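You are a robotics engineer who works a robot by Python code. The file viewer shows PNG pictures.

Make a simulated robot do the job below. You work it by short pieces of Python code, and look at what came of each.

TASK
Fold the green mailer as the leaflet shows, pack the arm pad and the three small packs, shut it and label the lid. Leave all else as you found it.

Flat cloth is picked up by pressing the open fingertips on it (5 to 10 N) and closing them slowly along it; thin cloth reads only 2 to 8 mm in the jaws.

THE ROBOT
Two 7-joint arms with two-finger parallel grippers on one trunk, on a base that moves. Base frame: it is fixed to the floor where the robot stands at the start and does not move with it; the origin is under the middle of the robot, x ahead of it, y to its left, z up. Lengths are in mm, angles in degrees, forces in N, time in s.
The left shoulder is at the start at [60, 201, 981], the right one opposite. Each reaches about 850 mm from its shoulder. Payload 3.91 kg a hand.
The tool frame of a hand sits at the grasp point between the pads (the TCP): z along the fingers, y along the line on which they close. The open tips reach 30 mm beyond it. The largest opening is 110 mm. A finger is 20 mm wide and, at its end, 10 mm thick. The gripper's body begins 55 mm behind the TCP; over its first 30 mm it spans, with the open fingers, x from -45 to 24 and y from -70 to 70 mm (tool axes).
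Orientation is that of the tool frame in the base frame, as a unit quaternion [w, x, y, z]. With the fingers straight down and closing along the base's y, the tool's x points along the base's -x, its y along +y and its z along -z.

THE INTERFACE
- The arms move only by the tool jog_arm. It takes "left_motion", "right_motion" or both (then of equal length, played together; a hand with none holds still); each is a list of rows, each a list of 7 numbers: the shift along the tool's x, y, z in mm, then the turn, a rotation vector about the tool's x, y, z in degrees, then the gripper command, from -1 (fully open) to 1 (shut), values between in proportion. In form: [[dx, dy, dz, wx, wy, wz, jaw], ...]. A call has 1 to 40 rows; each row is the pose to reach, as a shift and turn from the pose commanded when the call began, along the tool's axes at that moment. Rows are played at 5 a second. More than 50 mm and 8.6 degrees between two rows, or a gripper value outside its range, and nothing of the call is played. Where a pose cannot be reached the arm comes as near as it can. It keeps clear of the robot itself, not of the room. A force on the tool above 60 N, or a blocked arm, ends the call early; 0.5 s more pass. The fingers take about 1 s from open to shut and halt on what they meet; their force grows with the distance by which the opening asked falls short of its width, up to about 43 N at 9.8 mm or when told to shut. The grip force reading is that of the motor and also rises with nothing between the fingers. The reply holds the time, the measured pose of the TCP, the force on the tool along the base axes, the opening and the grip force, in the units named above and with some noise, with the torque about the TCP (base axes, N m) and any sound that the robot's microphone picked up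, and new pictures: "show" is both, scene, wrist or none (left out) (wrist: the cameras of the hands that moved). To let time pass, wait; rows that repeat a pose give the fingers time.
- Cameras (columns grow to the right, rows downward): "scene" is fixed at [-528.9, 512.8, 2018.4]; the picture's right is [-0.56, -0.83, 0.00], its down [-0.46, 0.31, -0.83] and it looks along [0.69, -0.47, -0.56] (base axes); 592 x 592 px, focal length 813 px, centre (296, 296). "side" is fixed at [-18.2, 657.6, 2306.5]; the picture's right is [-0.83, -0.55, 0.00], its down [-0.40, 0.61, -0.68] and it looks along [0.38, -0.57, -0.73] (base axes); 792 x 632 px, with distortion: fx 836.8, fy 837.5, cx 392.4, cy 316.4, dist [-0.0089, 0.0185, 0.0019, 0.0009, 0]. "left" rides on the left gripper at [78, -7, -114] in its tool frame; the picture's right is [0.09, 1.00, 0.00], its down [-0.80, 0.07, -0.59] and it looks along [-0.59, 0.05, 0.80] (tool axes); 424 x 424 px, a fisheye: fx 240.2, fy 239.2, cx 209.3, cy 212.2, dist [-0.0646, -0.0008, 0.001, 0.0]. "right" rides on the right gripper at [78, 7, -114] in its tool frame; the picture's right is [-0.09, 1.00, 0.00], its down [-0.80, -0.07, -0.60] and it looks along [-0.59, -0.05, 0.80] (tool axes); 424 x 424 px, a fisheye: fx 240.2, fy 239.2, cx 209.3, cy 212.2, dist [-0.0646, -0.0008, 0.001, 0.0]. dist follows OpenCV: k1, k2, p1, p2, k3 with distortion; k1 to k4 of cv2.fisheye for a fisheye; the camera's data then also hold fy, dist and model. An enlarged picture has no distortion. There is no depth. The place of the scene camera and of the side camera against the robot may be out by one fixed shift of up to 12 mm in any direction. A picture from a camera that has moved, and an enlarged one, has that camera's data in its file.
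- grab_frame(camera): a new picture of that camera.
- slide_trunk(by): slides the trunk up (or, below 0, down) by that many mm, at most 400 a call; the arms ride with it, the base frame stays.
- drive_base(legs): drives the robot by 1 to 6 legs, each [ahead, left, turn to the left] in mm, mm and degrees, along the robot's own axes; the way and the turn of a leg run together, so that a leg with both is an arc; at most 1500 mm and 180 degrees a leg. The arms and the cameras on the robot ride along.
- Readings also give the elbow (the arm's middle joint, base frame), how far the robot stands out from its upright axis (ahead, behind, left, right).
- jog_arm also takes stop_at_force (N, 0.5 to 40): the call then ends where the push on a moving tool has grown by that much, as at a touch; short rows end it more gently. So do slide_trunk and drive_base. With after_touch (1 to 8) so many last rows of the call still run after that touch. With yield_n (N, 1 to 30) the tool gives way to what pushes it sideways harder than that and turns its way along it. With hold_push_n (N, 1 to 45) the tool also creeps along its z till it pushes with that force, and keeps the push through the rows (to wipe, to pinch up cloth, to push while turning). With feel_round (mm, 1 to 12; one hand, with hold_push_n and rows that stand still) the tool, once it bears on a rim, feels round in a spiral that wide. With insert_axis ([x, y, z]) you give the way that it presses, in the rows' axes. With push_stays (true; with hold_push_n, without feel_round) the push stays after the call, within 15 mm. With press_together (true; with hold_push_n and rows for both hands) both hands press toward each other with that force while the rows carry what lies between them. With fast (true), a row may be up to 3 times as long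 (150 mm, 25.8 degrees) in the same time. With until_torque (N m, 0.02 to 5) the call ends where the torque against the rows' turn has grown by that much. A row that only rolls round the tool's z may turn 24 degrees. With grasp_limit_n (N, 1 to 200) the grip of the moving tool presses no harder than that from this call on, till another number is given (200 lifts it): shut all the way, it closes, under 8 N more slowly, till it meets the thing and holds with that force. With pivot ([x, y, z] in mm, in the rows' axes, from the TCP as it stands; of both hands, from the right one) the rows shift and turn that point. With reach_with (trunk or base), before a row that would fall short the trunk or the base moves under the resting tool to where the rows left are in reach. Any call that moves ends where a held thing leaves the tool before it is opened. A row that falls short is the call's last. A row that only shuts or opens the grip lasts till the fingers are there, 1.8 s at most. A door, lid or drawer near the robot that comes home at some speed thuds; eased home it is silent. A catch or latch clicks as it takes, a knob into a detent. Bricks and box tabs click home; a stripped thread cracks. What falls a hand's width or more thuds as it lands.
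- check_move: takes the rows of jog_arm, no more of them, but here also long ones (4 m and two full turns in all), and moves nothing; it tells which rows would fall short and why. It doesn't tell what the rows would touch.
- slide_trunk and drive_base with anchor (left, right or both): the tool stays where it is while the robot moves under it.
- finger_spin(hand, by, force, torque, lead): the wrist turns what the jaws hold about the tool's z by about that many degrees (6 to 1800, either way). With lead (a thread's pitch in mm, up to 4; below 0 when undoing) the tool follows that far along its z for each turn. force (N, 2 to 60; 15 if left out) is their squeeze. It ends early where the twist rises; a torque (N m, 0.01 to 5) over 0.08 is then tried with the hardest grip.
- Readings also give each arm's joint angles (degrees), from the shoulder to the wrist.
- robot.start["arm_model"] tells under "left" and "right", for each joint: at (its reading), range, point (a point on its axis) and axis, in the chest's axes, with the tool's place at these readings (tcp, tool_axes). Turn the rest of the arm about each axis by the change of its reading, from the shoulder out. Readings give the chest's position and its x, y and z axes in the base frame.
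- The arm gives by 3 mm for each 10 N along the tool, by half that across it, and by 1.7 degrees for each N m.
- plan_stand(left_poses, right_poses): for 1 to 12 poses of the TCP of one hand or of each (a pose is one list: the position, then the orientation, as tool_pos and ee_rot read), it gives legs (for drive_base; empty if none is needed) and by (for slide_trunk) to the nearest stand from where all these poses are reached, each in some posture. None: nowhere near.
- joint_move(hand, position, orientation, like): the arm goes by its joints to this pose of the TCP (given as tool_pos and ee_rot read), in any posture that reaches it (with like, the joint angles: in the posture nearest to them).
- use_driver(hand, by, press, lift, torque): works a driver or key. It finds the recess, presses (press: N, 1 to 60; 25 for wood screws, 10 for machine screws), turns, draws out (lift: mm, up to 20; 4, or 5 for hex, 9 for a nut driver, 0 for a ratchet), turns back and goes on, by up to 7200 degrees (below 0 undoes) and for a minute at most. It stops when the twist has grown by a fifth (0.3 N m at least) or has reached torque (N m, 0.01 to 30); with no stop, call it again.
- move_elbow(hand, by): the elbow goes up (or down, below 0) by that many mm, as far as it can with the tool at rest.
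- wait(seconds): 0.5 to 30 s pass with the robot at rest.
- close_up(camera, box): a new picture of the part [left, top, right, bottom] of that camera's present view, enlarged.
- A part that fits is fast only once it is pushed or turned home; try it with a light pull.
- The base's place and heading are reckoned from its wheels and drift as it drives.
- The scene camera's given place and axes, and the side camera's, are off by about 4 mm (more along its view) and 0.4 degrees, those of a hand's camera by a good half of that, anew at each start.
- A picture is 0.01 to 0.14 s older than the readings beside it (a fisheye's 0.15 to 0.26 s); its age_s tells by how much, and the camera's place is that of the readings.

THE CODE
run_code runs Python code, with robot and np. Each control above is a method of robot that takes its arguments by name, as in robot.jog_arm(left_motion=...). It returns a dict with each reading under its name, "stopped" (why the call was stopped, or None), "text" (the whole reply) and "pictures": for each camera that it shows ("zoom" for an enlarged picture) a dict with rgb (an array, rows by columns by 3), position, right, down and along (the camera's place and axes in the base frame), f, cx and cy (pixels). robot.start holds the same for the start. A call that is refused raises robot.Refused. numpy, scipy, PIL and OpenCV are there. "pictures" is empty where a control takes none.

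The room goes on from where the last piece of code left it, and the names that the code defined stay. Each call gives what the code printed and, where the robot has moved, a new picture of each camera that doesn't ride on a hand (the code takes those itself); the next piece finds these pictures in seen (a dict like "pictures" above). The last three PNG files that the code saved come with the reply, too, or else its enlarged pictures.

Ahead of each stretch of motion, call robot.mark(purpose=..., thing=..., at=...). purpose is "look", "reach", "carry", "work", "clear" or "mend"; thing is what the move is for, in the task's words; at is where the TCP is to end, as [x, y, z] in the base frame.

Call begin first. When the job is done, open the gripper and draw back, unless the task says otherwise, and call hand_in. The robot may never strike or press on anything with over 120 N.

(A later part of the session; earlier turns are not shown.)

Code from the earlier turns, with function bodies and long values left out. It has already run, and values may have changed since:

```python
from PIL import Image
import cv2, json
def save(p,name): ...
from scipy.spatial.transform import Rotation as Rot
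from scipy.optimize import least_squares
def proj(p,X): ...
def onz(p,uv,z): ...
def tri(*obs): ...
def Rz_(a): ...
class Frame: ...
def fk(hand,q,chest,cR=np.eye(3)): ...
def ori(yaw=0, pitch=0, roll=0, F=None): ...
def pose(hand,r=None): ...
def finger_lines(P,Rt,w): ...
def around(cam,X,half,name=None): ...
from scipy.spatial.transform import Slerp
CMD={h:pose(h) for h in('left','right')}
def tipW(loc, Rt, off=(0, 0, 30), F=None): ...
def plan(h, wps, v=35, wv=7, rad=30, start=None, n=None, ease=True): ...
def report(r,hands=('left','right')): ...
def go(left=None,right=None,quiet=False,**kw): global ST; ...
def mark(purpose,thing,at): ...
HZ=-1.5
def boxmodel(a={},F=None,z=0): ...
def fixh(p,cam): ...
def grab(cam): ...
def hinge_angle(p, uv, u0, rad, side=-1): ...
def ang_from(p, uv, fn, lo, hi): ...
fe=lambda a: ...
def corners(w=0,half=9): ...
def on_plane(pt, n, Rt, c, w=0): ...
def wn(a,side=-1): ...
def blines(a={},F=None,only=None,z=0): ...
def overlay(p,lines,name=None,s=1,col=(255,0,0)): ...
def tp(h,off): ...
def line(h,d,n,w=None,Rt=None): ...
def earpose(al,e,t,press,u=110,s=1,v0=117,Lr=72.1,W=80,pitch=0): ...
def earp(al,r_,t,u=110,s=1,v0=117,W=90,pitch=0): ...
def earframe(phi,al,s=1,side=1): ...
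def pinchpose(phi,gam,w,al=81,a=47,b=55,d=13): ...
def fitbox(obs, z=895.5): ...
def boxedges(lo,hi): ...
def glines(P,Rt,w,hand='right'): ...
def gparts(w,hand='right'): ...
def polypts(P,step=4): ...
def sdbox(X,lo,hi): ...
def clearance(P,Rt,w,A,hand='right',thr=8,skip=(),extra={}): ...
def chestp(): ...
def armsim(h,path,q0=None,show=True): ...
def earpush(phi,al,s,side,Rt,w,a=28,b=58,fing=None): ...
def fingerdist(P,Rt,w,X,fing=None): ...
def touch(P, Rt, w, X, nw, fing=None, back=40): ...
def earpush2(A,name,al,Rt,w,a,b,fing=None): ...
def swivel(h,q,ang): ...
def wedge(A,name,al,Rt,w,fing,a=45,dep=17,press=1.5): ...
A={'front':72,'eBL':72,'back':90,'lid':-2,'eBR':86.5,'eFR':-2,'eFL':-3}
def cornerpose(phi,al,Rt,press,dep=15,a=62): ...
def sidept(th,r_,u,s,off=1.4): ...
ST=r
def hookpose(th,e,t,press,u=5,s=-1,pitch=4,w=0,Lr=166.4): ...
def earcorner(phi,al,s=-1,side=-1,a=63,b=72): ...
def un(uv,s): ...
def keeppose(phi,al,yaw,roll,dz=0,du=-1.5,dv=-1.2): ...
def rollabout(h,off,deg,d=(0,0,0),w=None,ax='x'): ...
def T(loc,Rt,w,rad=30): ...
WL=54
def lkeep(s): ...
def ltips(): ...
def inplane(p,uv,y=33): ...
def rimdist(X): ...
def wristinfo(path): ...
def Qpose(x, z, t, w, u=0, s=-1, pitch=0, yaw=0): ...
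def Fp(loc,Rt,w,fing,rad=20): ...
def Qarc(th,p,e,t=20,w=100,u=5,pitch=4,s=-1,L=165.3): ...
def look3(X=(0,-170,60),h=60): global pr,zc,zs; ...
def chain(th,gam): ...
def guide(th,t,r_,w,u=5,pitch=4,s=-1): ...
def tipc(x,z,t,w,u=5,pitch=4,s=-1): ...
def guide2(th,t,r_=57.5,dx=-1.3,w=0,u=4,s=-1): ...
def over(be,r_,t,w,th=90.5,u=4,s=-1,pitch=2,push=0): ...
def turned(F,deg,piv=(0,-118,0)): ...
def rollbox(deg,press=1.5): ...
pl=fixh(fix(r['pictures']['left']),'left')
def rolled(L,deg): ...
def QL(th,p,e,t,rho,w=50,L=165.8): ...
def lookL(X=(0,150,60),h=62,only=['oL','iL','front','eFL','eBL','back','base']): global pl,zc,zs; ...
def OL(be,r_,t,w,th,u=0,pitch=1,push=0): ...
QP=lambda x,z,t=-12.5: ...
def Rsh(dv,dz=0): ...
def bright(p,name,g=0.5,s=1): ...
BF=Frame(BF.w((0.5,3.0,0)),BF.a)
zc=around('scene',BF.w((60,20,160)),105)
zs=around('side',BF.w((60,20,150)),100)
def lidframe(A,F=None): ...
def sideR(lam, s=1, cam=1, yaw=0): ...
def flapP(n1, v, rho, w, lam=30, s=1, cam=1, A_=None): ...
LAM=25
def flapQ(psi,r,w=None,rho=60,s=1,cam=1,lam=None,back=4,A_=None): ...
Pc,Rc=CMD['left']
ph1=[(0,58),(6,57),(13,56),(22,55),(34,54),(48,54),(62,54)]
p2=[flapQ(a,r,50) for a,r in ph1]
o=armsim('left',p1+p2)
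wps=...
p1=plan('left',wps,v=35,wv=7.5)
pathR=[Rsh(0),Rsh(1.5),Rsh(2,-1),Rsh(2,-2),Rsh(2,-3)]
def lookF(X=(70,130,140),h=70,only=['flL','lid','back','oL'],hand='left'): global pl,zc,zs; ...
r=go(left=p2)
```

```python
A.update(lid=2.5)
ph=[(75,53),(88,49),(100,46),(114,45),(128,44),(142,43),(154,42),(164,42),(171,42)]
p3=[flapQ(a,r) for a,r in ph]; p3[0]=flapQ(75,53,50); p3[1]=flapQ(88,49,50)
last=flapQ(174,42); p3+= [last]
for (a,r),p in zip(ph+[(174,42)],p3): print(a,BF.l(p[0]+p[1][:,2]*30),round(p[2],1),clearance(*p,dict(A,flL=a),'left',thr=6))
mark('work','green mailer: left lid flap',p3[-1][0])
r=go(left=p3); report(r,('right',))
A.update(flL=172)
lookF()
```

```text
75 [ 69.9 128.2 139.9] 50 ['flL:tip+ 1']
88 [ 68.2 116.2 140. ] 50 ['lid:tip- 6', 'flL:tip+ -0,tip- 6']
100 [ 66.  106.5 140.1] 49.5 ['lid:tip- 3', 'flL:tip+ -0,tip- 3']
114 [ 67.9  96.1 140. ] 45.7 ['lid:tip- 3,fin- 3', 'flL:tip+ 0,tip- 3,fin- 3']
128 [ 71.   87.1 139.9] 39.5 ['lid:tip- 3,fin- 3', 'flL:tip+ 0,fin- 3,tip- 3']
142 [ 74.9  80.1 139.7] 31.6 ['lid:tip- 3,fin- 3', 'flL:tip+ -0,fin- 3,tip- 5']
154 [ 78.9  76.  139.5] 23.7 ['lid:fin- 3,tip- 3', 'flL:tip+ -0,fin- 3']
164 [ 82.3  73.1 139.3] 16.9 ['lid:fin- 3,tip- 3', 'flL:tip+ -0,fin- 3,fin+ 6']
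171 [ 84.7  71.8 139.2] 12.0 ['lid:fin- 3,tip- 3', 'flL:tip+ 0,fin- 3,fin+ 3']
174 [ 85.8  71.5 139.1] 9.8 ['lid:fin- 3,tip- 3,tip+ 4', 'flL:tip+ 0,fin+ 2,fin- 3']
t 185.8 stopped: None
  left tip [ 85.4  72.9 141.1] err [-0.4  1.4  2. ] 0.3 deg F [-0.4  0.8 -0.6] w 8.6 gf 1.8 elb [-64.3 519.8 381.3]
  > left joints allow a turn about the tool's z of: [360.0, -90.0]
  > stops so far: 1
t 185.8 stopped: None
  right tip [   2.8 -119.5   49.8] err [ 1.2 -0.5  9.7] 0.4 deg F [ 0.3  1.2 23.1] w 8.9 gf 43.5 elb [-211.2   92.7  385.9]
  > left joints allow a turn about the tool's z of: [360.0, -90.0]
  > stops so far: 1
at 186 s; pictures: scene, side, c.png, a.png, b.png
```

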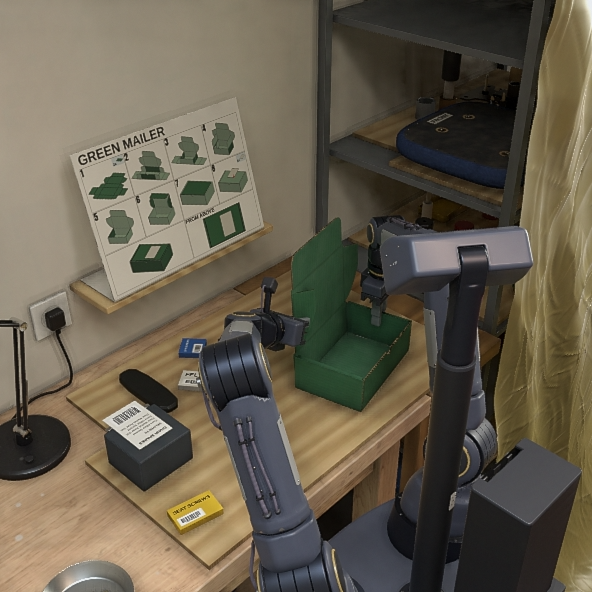

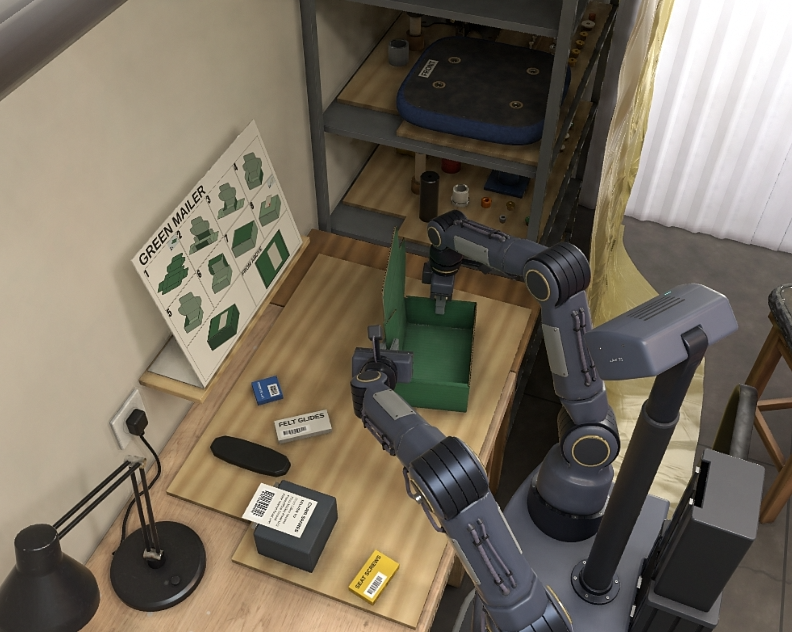

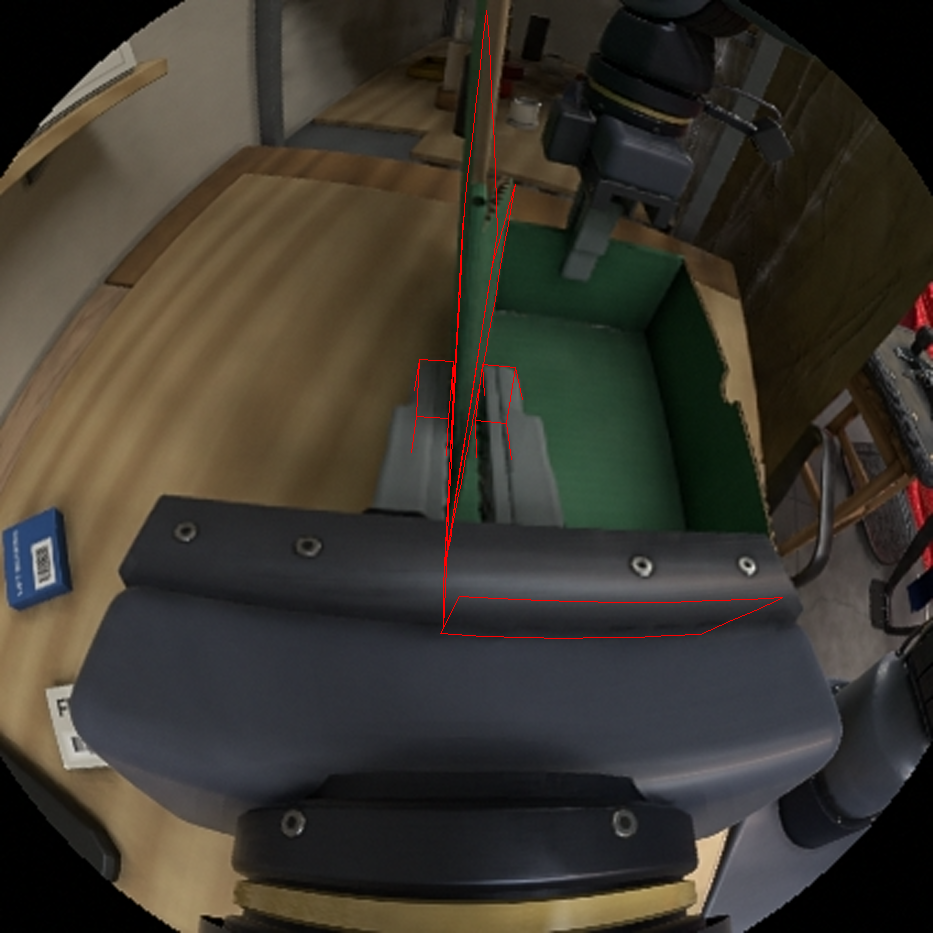

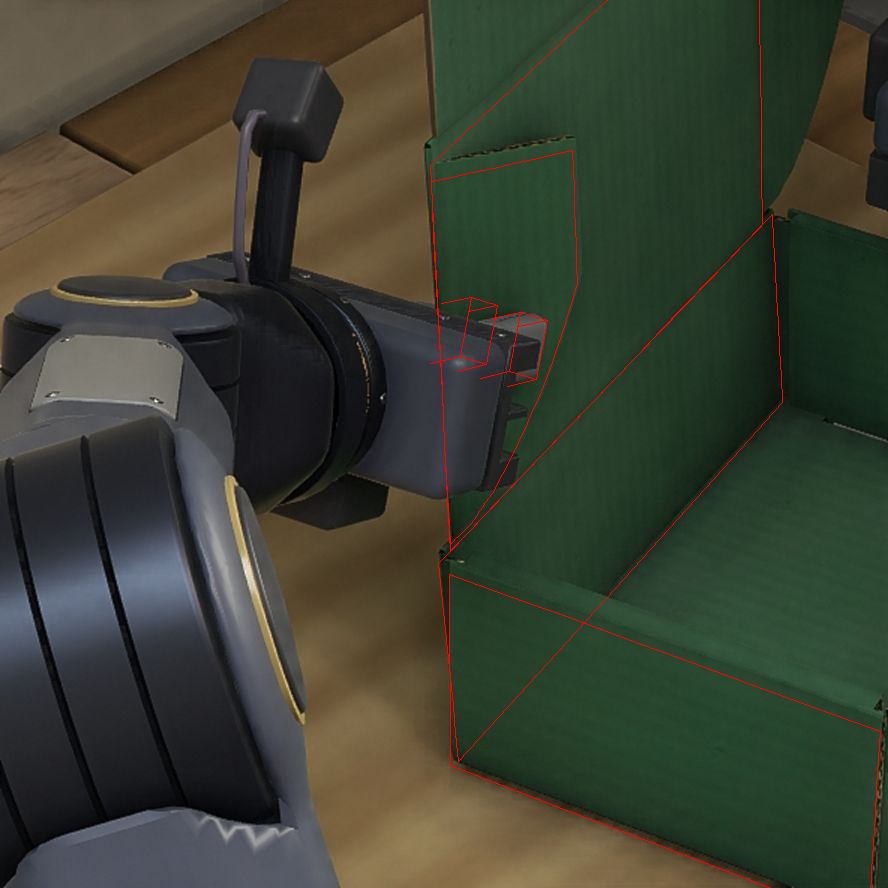

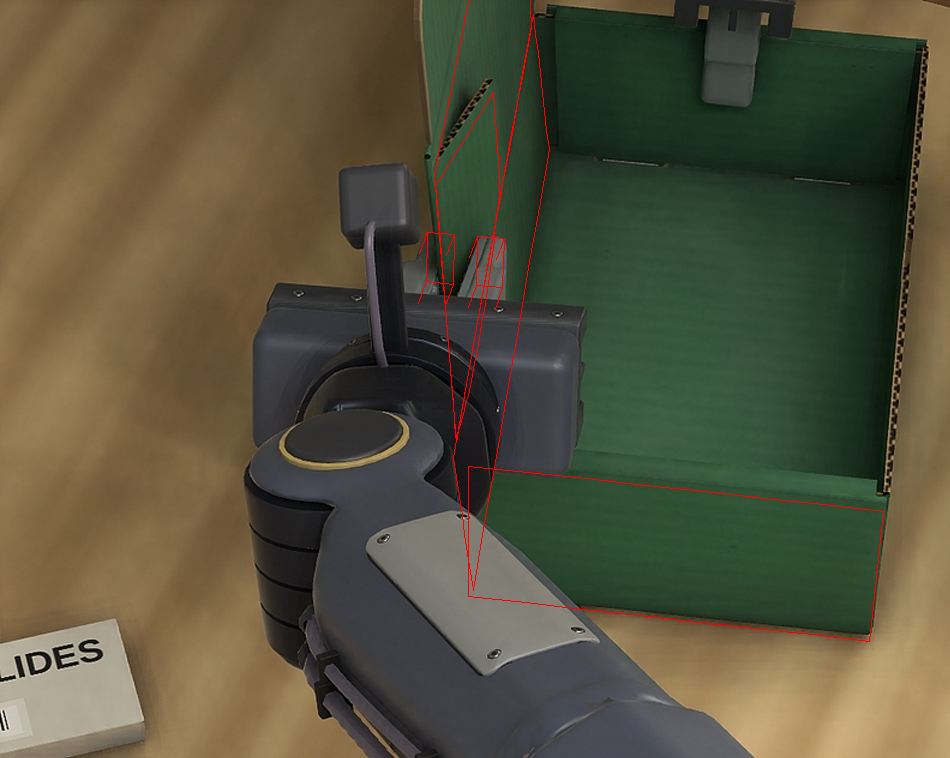

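```python
p4=[flapQ(a,r,back=b) for a,r,b in[(165,42,5),(150,42,6),(132,42,6),(114,43,6),(97,44,6)]]
p4+=[flapP(-44,128,61,52,LAM),flapP(-44,145,64,54,LAM+3)]
mark('clear','green mailer: left lid flap',p4[-1][0])
r=go(left=p4); report(r,('right',))
A.update(flL=95,lid=1.5)
lookF()
```

```text
t 188.3 stopped: None
  left tip [ 70.7 147.9 145.4] err [0.7 2.9 1.5] 0.2 deg F [-0.5  0.3  0. ] w 54.6 gf 0.0 elb [-88.9 578.9 398.4]
  > left joints allow a turn about the tool's z of: [360.0, -90.0]
  > stops so far: 1
t 188.3 stopped: None
  right tip [   2.9 -119.2   49.8] err [ 1.3 -0.1  9.7] 0.2 deg F [-0.5  0.6 24.5] w 8.8 gf 43.2 elb [-211.    91.8  390.1]
  > left joints allow a turn about the tool's z of: [360.0, -90.0]
  > stops so far: 1
at 188 s; pictures: scene, side, c.png, a.png, b.png
```

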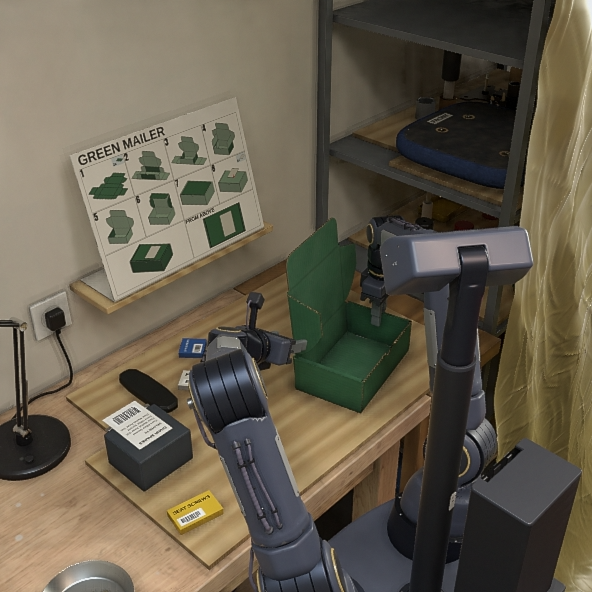

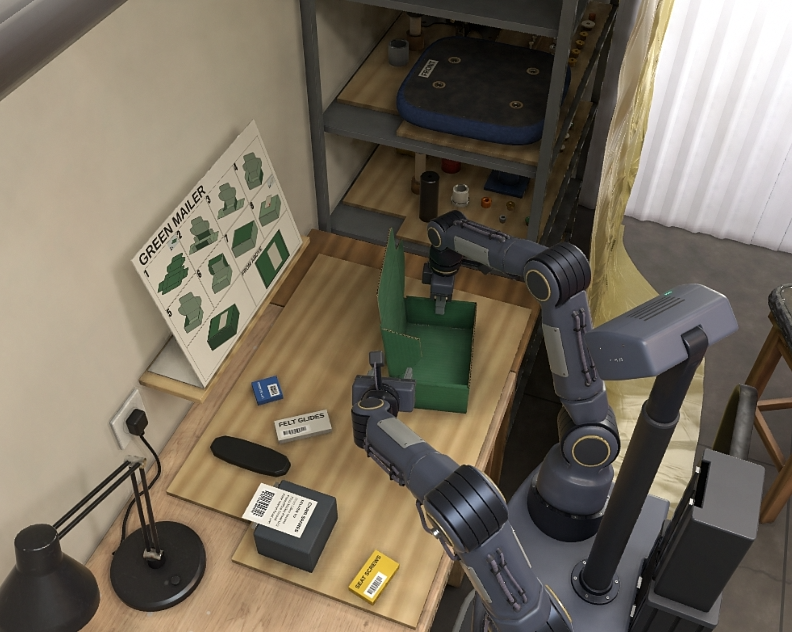

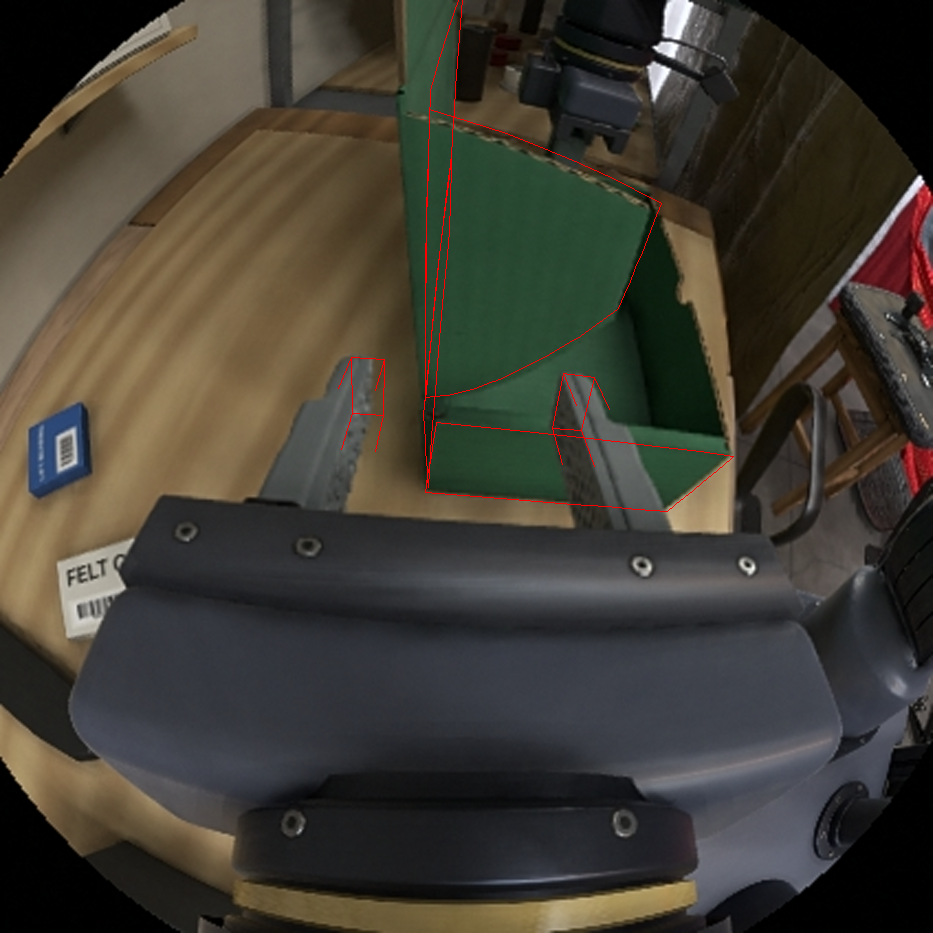

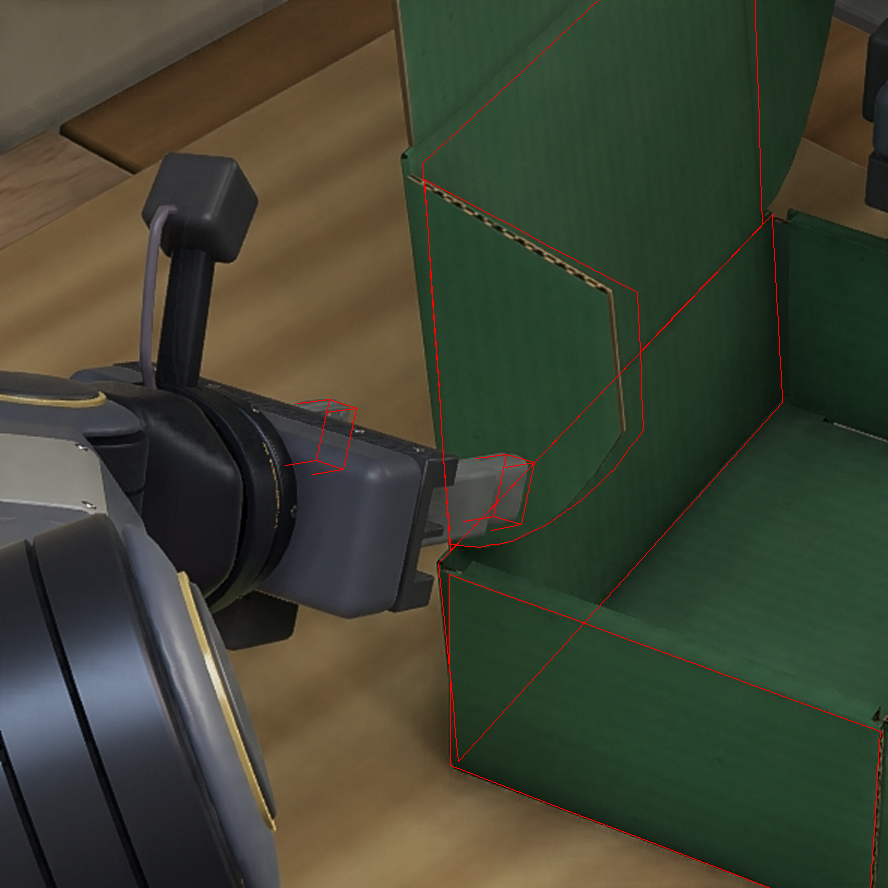

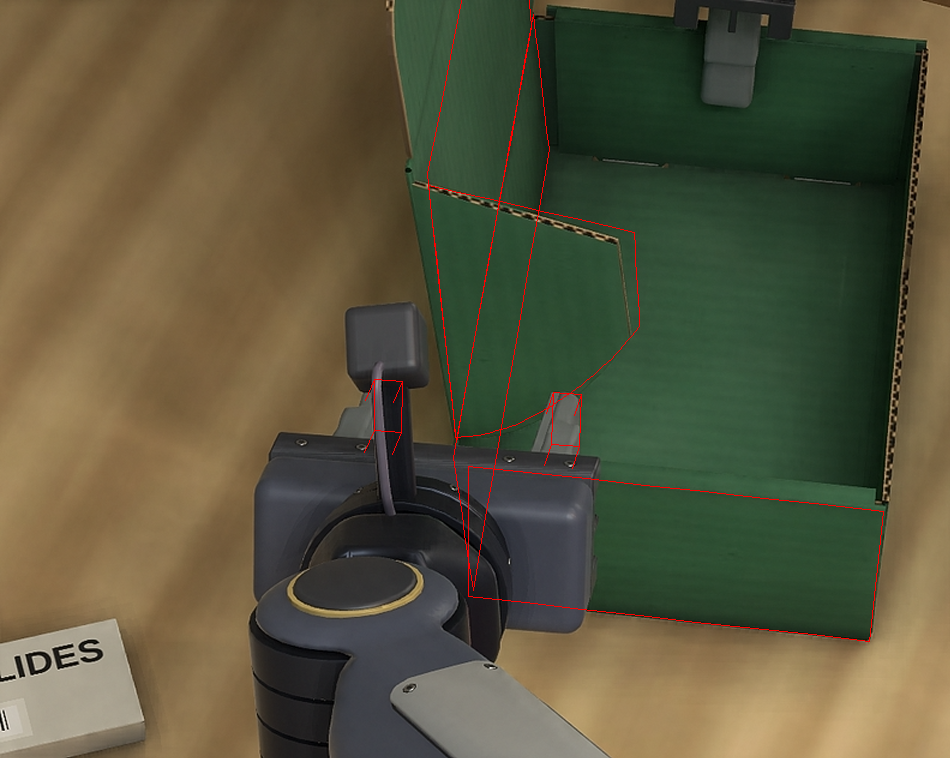

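```python
X1,e1=tri((zc,un((610,291),1.5)),(zs,un((619,240),1.2)),(pl,un((650,207),2.2)))
X0,e0=tri((zc,un((409,177),1.5)),(zs,un((413,184),1.2)),(pl,un((408,114),2.2)))
print(BF.l(X1),e1,BF.l(X0),e0)
d=BF.l(X1)-BF.l(X0); print('flap',90+np.degrees(np.arctan2(-d[1],71.5)))
A.update(lid=-1,flL=90)
ic=around('scene',np.array([740,-30,905.]),62); Image.fromarray(cv2.resize(ic['rgb'],None,fx=1.7,fy=1.7,interpolation=cv2.INTER_CUBIC)).save('a.png')
is_=around('side',np.array([730,-40,905.]),58); Image.fromarray(cv2.resize(is_['rgb'],None,fx=1.5,fy=1.5,interpolation=cv2.INTER_CUBIC)).save('b.png')
```

```text
[ 26.2 109.4 202.5] [0.7 0.9 0.6] [ 99.2 108.1 219.4] [0.5 0.3 0.6]
flap 88.99877008321084
at 188 s; pictures: a.png, b.png
```

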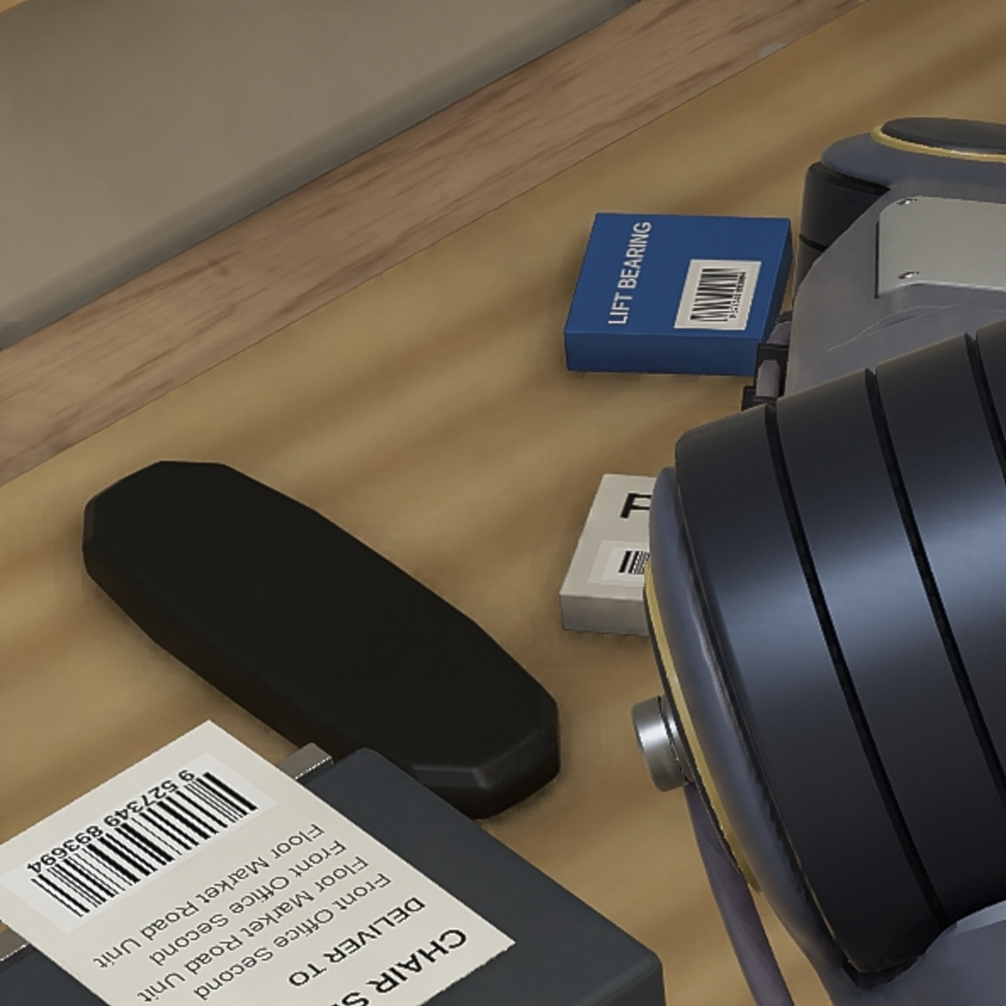

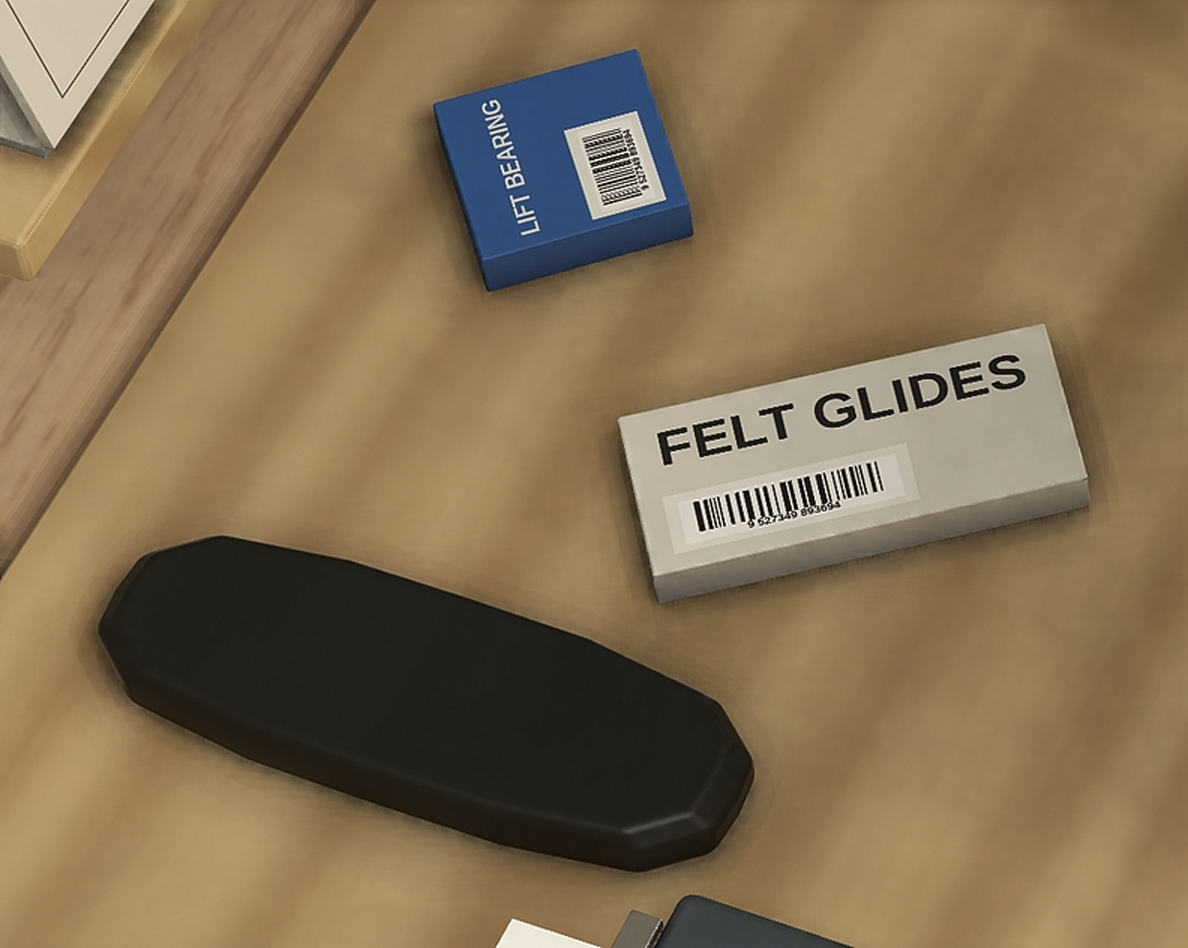

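```python
ZB=892.5
def fitpack(obs,x0):
    def cor(x,c): return np.array([x[0],x[1],ZB])+Rz_(x[2])@np.array([c[0]*x[3]/2,c[1]*x[4]/2,c[2]*x[5]])
    def f(x): return np.concatenate([(proj(p,cor(x,c))-un(uv,s))/p['f']*np.linalg.norm(cor(x,c)-p['position']) for p,uv,s,c in obs])
    s=least_squares(f,x0); print(s.x,'res',np.abs(s.fun).max().round(1)); return s.x
felt=fitpack([(is_,(619,417),1.5,(1,-1,1)),(is_,(1044,323),1.5,(-1,-1,1)),(is_,(1087,477),1.5,(-1,1,1)),(is_,(653,575),1.5,(1,1,1)),(is_,(659,603),1.5,(1,1,0)),(is_,(1089,506),1.5,(-1,1,0)),
   (ic,(604,475),1.7,(1,-1,1)),(ic,(560,596),1.7,(1,1,1)),(ic,(563,629),1.7,(1,1,0))],[685,-82,50,110,52,20])
bear=fitpack([(is_,(434,103),1.5,(1,-1,1)),(is_,(637,50),1.5,(-1,-1,1)),(is_,(689,203),1.5,(-1,1,1)),(is_,(481,259),1.5,(1,1,1)),(is_,(488,291),1.5,(1,1,0)),(is_,(693,235),1.5,(-1,1,0)),
   (ic,(597,213),1.7,(1,-1,1)),(ic,(789,219),1.7,(-1,-1,1)),(ic,(564,334),1.7,(1,1,1)),(ic,(568,371),1.7,(1,1,0))],[805,-112,50,58,56,25])
for a,b in [((222,536),(225,464)),((145,556),(162,461)),((626,832),(415,770)),((690,815),(476,772)),((742,770),(549,735)),((714,700),(545,692)),((636,871),(424,812)),((714,851),(485,819))]:
    X,e=tri((is_,un(a,1.5)),(ic,un(b,1.7))); print(X,e,onz(is_,un(a,1.5),ZB+20))
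bright(is_,'b.png',0.5,1.5)
sc_=around('scene',np.array([382,106,905.]),40); Image.fromarray(cv2.resize(sc_['rgb'],None,fx=1.5,fy=1.5,interpolation=cv2.INTER_CUBIC)).save('a.png')
ss_=around('side',np.array([382,106,905.]),36); save(ss_,'c.png')
```

```text
[685.8 -81.9  49.  109.2  49.6  11.6] res 0.4
[ 805.1 -113.4   53.    54.2   54.2   13. ] res 0.5
[798.8  25.5 905.5] [0.3 0.3] [794.7  29.  912.5]
[812.8  38.3 902.3] [1. 1.] [806.5  43.9 912.5]
[662.4  36.8 904. ] [0.1 0.1] [658.2  40.6 912.5]
[652.2  24.9 904.8] [0.2 0.2] [648.5  28.5 912.5]
[647.4   8.3 910.5] [2.3 2.3] [645.9  11.8 912.5]
[665.8  -1.8 908.6] [0.1 0.1] [663.9  -0.1 912.5]
[659.7  37.6 891.6] [0.9 0.9] [649.4  47.7 912.5]
[645.4  26.1 895.4] [0.5 0.5] [637.5  33.2 912.5]
at 188 s; pictures: b.png, a.png, c.png
```

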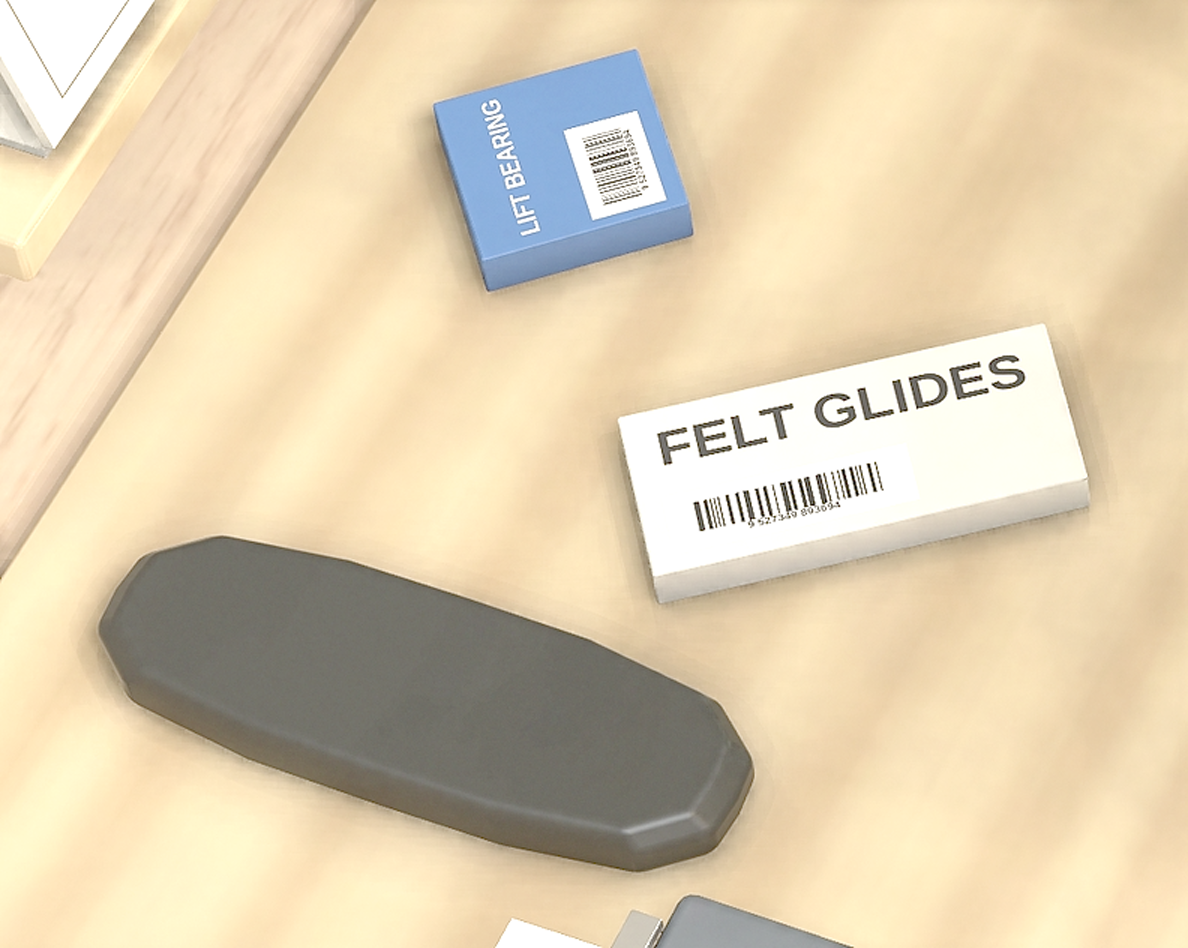

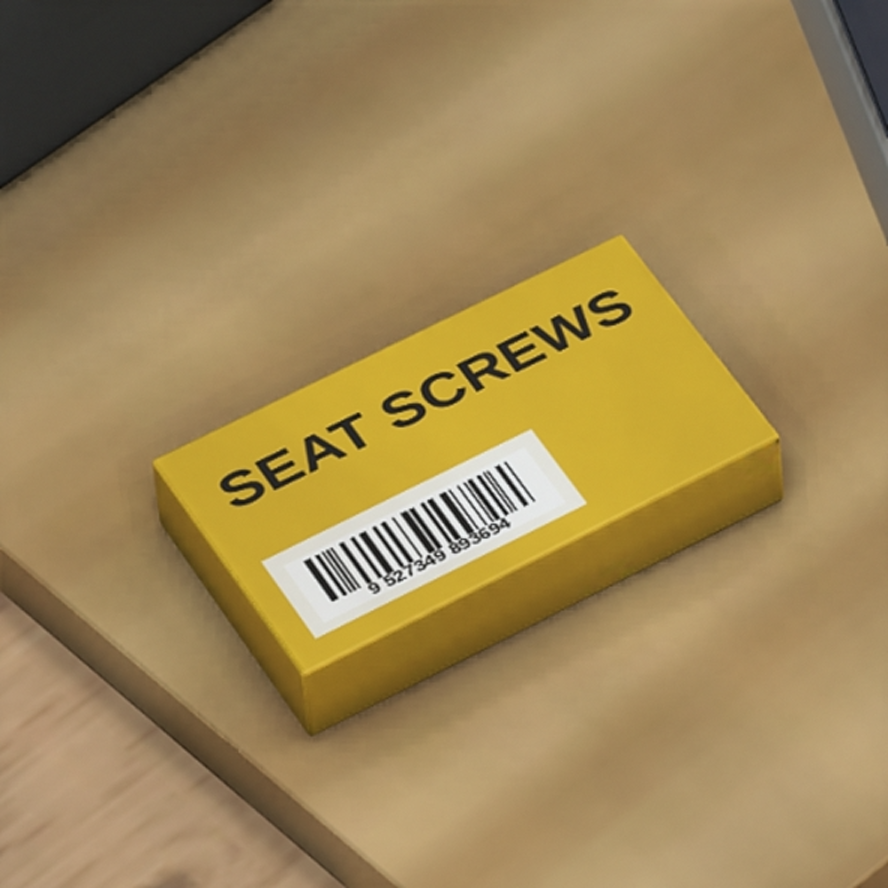

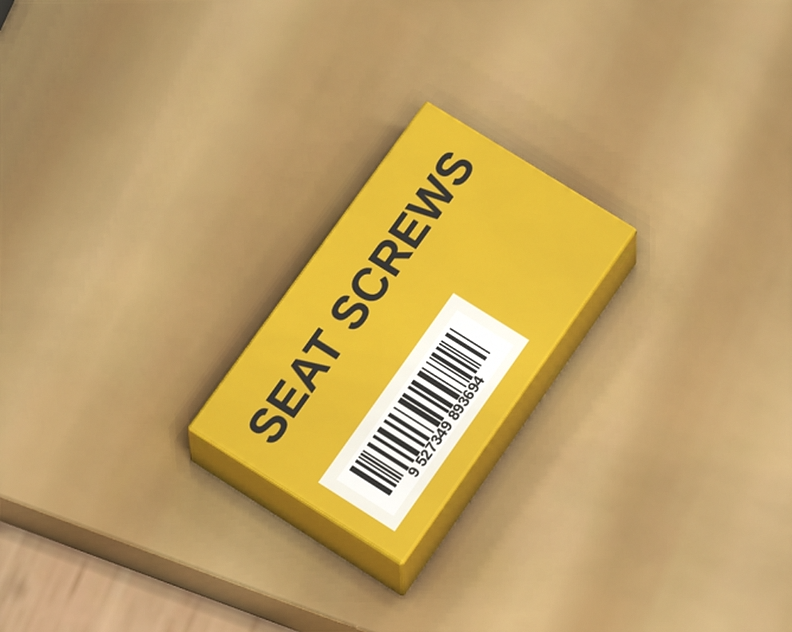

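```python
scr=fitpack([(ss_,(189,428),1,(1,-1,1)),(ss_,(428,101),1,(-1,-1,1)),(ss_,(636,230),1,(-1,1,1)),(ss_,(402,564),1,(1,1,1)),(ss_,(404,595),1,(1,1,0)),(ss_,(191,460),1,(1,-1,0)),
  (sc_,(152,463),1.5,(1,-1,1)),(sc_,(622,235),1.5,(-1,-1,1)),(sc_,(779,440),1.5,(-1,1,1)),(sc_,(303,672),1.5,(1,1,1)),(sc_,(311,736),1.5,(1,1,0)),(sc_,(782,499),1.5,(-1,1,0))],[382,106,90,86,52,13])
# pad: bottom outline (near side) and top outline (far side)
near=[(127,697),(250,761),(500,844),(636,871),(714,851)]; far=[(145,556),(222,536),(352,561),(592,639),(716,700),(754,770)]
N_=np.array([onz(is_,un(a,1.5),ZB) for a in near]); F_=np.array([onz(is_,un(a,1.5),ZB+13) for a in far])
print(N_,F_)
d=N_[1]-N_[2]; hd=np.degrees(np.arctan2(d[1],d[0])); d2=F_[2]-F_[3]; print(hd,np.degrees(np.arctan2(d2[1],d2[0])))
c=(N_[1]+N_[2]+F_[2]+F_[3])/4; print(c,(N_-c)@Rz_(hd),(F_-c)@Rz_(hd))
print(np.array([(onz(ic,un(a,1.7),ZB)-c)@Rz_(hd) for a in[(87,572),(155,643),(485,819),(559,772)]]))
print(np.array([(onz(ic,un(a,1.7),ZB+13)-c)@Rz_(hd) for a in[(86,503),(162,461),(225,464),(320,513),(470,621),(557,702)]]))
```

```text
[381.1 106.9  90.1  84.3  51.1  14.4] res 0.7
[[794.2  69.  892.5]
 [756.8  66.4 892.5]
 [691.1  51.1 892.5]
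 [659.   39.  892.5]
 [646.9  24.3 892.5]] [[810.7  40.9 905.5]
 [798.8  25.9 905.5]
 [767.1  13.9 905.5]
 [703.2  -0.9 905.5]
 [666.9  -3.7 905.5]
 [646.9   7.  905.5]]
13.094836584705748 12.97873305503479
[729.5  32.6 899. ] [[ 71.2  20.8  -6.5]
 [ 34.2  26.7  -6.5]
 [-33.3  26.7  -6.5]
 [-67.2  22.1  -6.5]
 [-82.4  10.6  -6.5]] [[ 80.9 -10.4   6.5]
 [ 65.9 -22.3   6.5]
 [ 32.3 -26.8   6.5]
 [-33.3 -26.6   6.5]
 [-69.2 -21.2   6.5]
 [-86.3  -6.3   6.5]]
[[ 70.5  20.7  -6.5]
 [ 34.3  26.1  -6.5]
 [-80.8  11.4  -6.5]
 [-80.9 -12.7  -6.5]]
[[ 79.8  12.1   6.5]
 [ 79.2 -12.3   6.5]
 [ 66.  -23.    6.5]
 [ 31.3 -27.3   6.5]
 [-31.5 -26.    6.5]
 [-72.2 -20.8   6.5]]
at 188 s; pictures: none, as the robot has not moved
```

```python
pad=np.array([729.5,32.6,13,165,53.5,14])
W0=Frame([0,0,0],0)
ch,cR=chestp()
for h in('left','right'):
    q=np.array(ST[h+'_joint angles'],float); pts=fk(h,q,ch,cR)[2]; print(h,np.array(pts)); q[3]=5; pts=fk(h,q,ch,cR)[2]; print('reach',np.linalg.norm(pts[5]-pts[1]))
def need(h,x,y,z,yaw,dz=0):
    sh=fk(h,np.zeros(7),ch,cR)[2][1]+np.array([0,0,dz]); out=[]
    for p in(0,10,20,30,40):
        Rt=ori(yaw,p,0,W0); wr=np.array([x,y,z])-Rt[:,2]*WL; out.append(np.linalg.norm(wr-sh))
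    return np.round(out)
q=np.array(ST['left_joint angles'],float); p_,R_,pts=fk('left',q,ch,cR); WL=np.linalg.norm(p_-pts[5])+30; print('tip to wrist',WL)
for dz in(0,160):
    print('dz',dz)
    print('pad L',need('left',729.5,32.6,895,13,dz),'R',need('right',729.5,32.6,895,13,dz))
    print('bear L',need('left',805,-113,895,-37,dz),'R',need('right',805,-113,895,53,dz),need('right',805,-113,895,-37,dz))
    print('felt L',need('left',686,-82,895,49,dz),'R',need('right',686,-82,895,49,dz))
    c=BF.w((-25,0,2)); print('box L',need('left',*c,-64.4,dz),need('left',*c,25.6,dz))
```

```text
left [[ 114.5   15.1  830. ]
 [ 104.    69.5  981.1]
 [ 138.    82.6 1075.7]
 [ 217.6  113.1 1296.4]
 [ 295.9   71.6 1250.4]
 [ 462.2  -16.7 1152.6]
 [ 487.6  -73.2 1120. ]]
reach 649.3633016059049
right [[ 169.8 -272.1  830.4]
 [ 180.1 -326.   981.7]
 [ 221.3 -341.3 1073.1]
 [ 317.2 -377.  1286.3]
 [ 405.3 -409.8 1252.8]
 [ 592.5 -479.7 1181.5]
 [ 594.9 -478.6 1111.5]]
reach 649.3142901910901
tip to wrist 235.00847165214552
dz 0
pad L [644. 605. 566. 528. 493.] R [673. 635. 597. 560. 525.]
bear L [740. 702. 665. 628. 595.] R [677. 643. 610. 579. 550.] [677. 654. 633. 613. 596.]
felt L [620. 602. 586. 571. 559.] R [581. 544. 507. 471. 437.]
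box L [636. 597. 558. 520. 485.] [636. 624. 614. 605. 598.]
dz 160
pad L [627. 588. 551. 517. 488.] R [656. 618. 582. 549. 521.]
bear L [725. 687. 651. 619. 591.] R [660. 627. 596. 568. 546.] [660. 638. 619. 604. 593.]
felt L [602. 585. 571. 561. 555.] R [562. 525. 490. 458. 432.]
box L [617. 579. 542. 508. 479.] [617. 606. 598. 594. 593.]
at 188 s; pictures: none, as the robot has not moved
```

```python
def boxpts(lo,hi,st=6):
    g=[np.linspace(a,b,max(2,int((b-a)/st)+1)) for a,b in zip(lo,hi)]; X=np.stack(np.meshgrid(*g,indexing='ij'),-1).reshape(-1,3)
    m=np.any(np.isclose(X,lo)|np.isclose(X,hi),1); return X[m]
def handpts(P,Rt,w,hand):
    X=[boxpts(lo,hi) for lo,hi in gparts(w,hand).values()]
    a=np.radians(np.arange(0,360,12)); X+=[np.stack([46*np.cos(a),46*np.sin(a),z+0*a],1) for z in np.arange(-102,-250,-10)]
    return np.concatenate(X)@Rt.T+P
def itempts(it,z0=ZB): return boxpts((-it[3]/2,-it[4]/2,0),(it[3]/2,it[4]/2,it[5]))@Rz_(it[2]).T+np.array([it[0],it[1],z0])
DISP=np.concatenate([itempts([546,112,12.5,106,120,75]),itempts([573,122,12.5,120,80,2],z0=966)])
LEDGE=np.concatenate([np.linspace((790,70,z),(881,-380,z),60) for z in(1068,1090)])
from scipy.spatial import cKDTree
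def env(skip=(),other='right'):
    E={'disp':DISP,'ledge':LEDGE}
    if other: E['hand']=handpts(*pose(other),ST[other+'_width'],other)
    for k,v in ITEMS.items():
        if k not in skip: E[k]=itempts(v[0],v[1])
    return E
ITEMS={'pad':(pad,ZB),'felt':(felt,ZB),'bear':(bear,ZB),'scr':(scr,ZB)}
def pathclear(path,h='left',skip=(),held=None,thr=12,A_=None,other='auto'):
    A_=A_ or A; E=env(skip,({'left':'right','right':'left'}[h] if other=='auto' else other))
    M={k:polypts(v) for k,v in boxmodel(A_,z=HZ).items() if not k.startswith('slot')}; M.update(E); Tr={k:cKDTree(v) for k,v in M.items()}
    for i,p in enumerate(path):
        c=clearance(*p,A_,h,thr=thr,extra=E)
        if held is not None:
            X=held@p[1].T+p[0]; c+=['item-%s %.0f'%(k,d) for k,d in((k,t.query(X)[0].min()) for k,t in Tr.items()) if d<thr]
        if c: print(' ',i,BF.l(p[0]+30*p[1][:,2]),c)
def graspP(it,yaw,pitch,w,z0=ZB,gap=1.2,along=0):
    Rt=ori(yaw,pitch,0,W0); zt=z0+gap+10*abs(np.sin(np.radians(pitch)))
    c=np.array([it[0],it[1],z0+it[5]*0.62])+Rz_(yaw)@np.array([along,0,0]); tip=c+Rt[:,2]*(zt-c[2])/Rt[2,2]
    return (tip-30*Rt[:,2],Rt,w)
def upP(p,dz,back=0,w=None,rad=25): return (p[0]+np.array([0,0,dz])-back*p[1][:,2],p[1],p[2] if w is None else w,rad)
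gp=graspP(pad,13,15,76)
Pc,Rc=CMD['left']; Rm=Slerp([0,1],Rot.from_matrix([Rc,gp[1]]))(0.35).as_matrix()
pth=plan('left',[(np.array([605,-95,1060.]),Rm,62,50),upP(gp,0,55,rad=35),gp+(0,)],v=38,wv=7.5)
print(len(pth)); pathclear(pth); o=armsim('left',pth); print(np.array([x[0] for x in o[::3]]))
```

```text
19
  17 [334.7 286.3  19. ] ['pad:tip+ 11,tip- 11']
  18 [339.4 285.2   0.8] ['pad:tip+ 10,tip- 10']
max err 0.0 tarp axis dist min 463 end q [-28.5  59.4 -21.7  50.8  -6.   63.3  20.2] elbow [ 18.8 455.2 295.2]
[[-36.5  27.5  -8.4 100.1  59.9  36.5  85.4]
 [-34.6  32.7 -14.2  83.6  40.8  56.1  82.9]
 [-31.9  39.8 -16.3  67.4  28.3  70.9  72.3]
 [-30.7  46.5 -17.7  55.7  17.3  78.6  57.9]
 [-30.5  51.7 -19.5  49.1   6.9  79.6  41.7]
 [-31.   54.4 -21.5  49.1  -3.1  72.9  25.7]
 [-28.5  59.4 -21.7  50.8  -6.   63.3  20.2]]
at 188 s; pictures: none, as the robot has not moved
```

```python
mark('reach','arm pad',gp[0])
r=go(left=pth[:-2])
def itemlines(it,z0=ZB):
    C=lambda a,b,c:np.array([it[0],it[1],z0])+Rz_(it[2])@np.array([a*it[3]/2,b*it[4]/2,c*it[5]])
    sq=[(1,1),(1,-1),(-1,-1),(-1,1),(1,1)]
    return [list(np.concatenate([np.linspace(C(*sq[i],c),C(*sq[i+1],c),6) for i in range(4)])) for c in(0,1)]
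def lookI(it,g,z0=ZB,name='c.png'):
    global pl
    pl=grab('left'); overlay(pl,itemlines(it,z0)+list(finger_lines(*g)),name,2.2)
lookI(pad,gp)
```

```text
t 192.3 stopped: None
  left tip [320.1 285.2  53. ] err [0.3 0.6 1.4] 0.2 deg F [-0.4  0.1 -0.9] w 75.9 gf 0.1 elb [ -3.  463.8 317.4]
  > left joints allow a turn about the tool's z of: [210.0, -170.0]
  > stops so far: 1
at 192 s; pictures: scene, side, c.png
```

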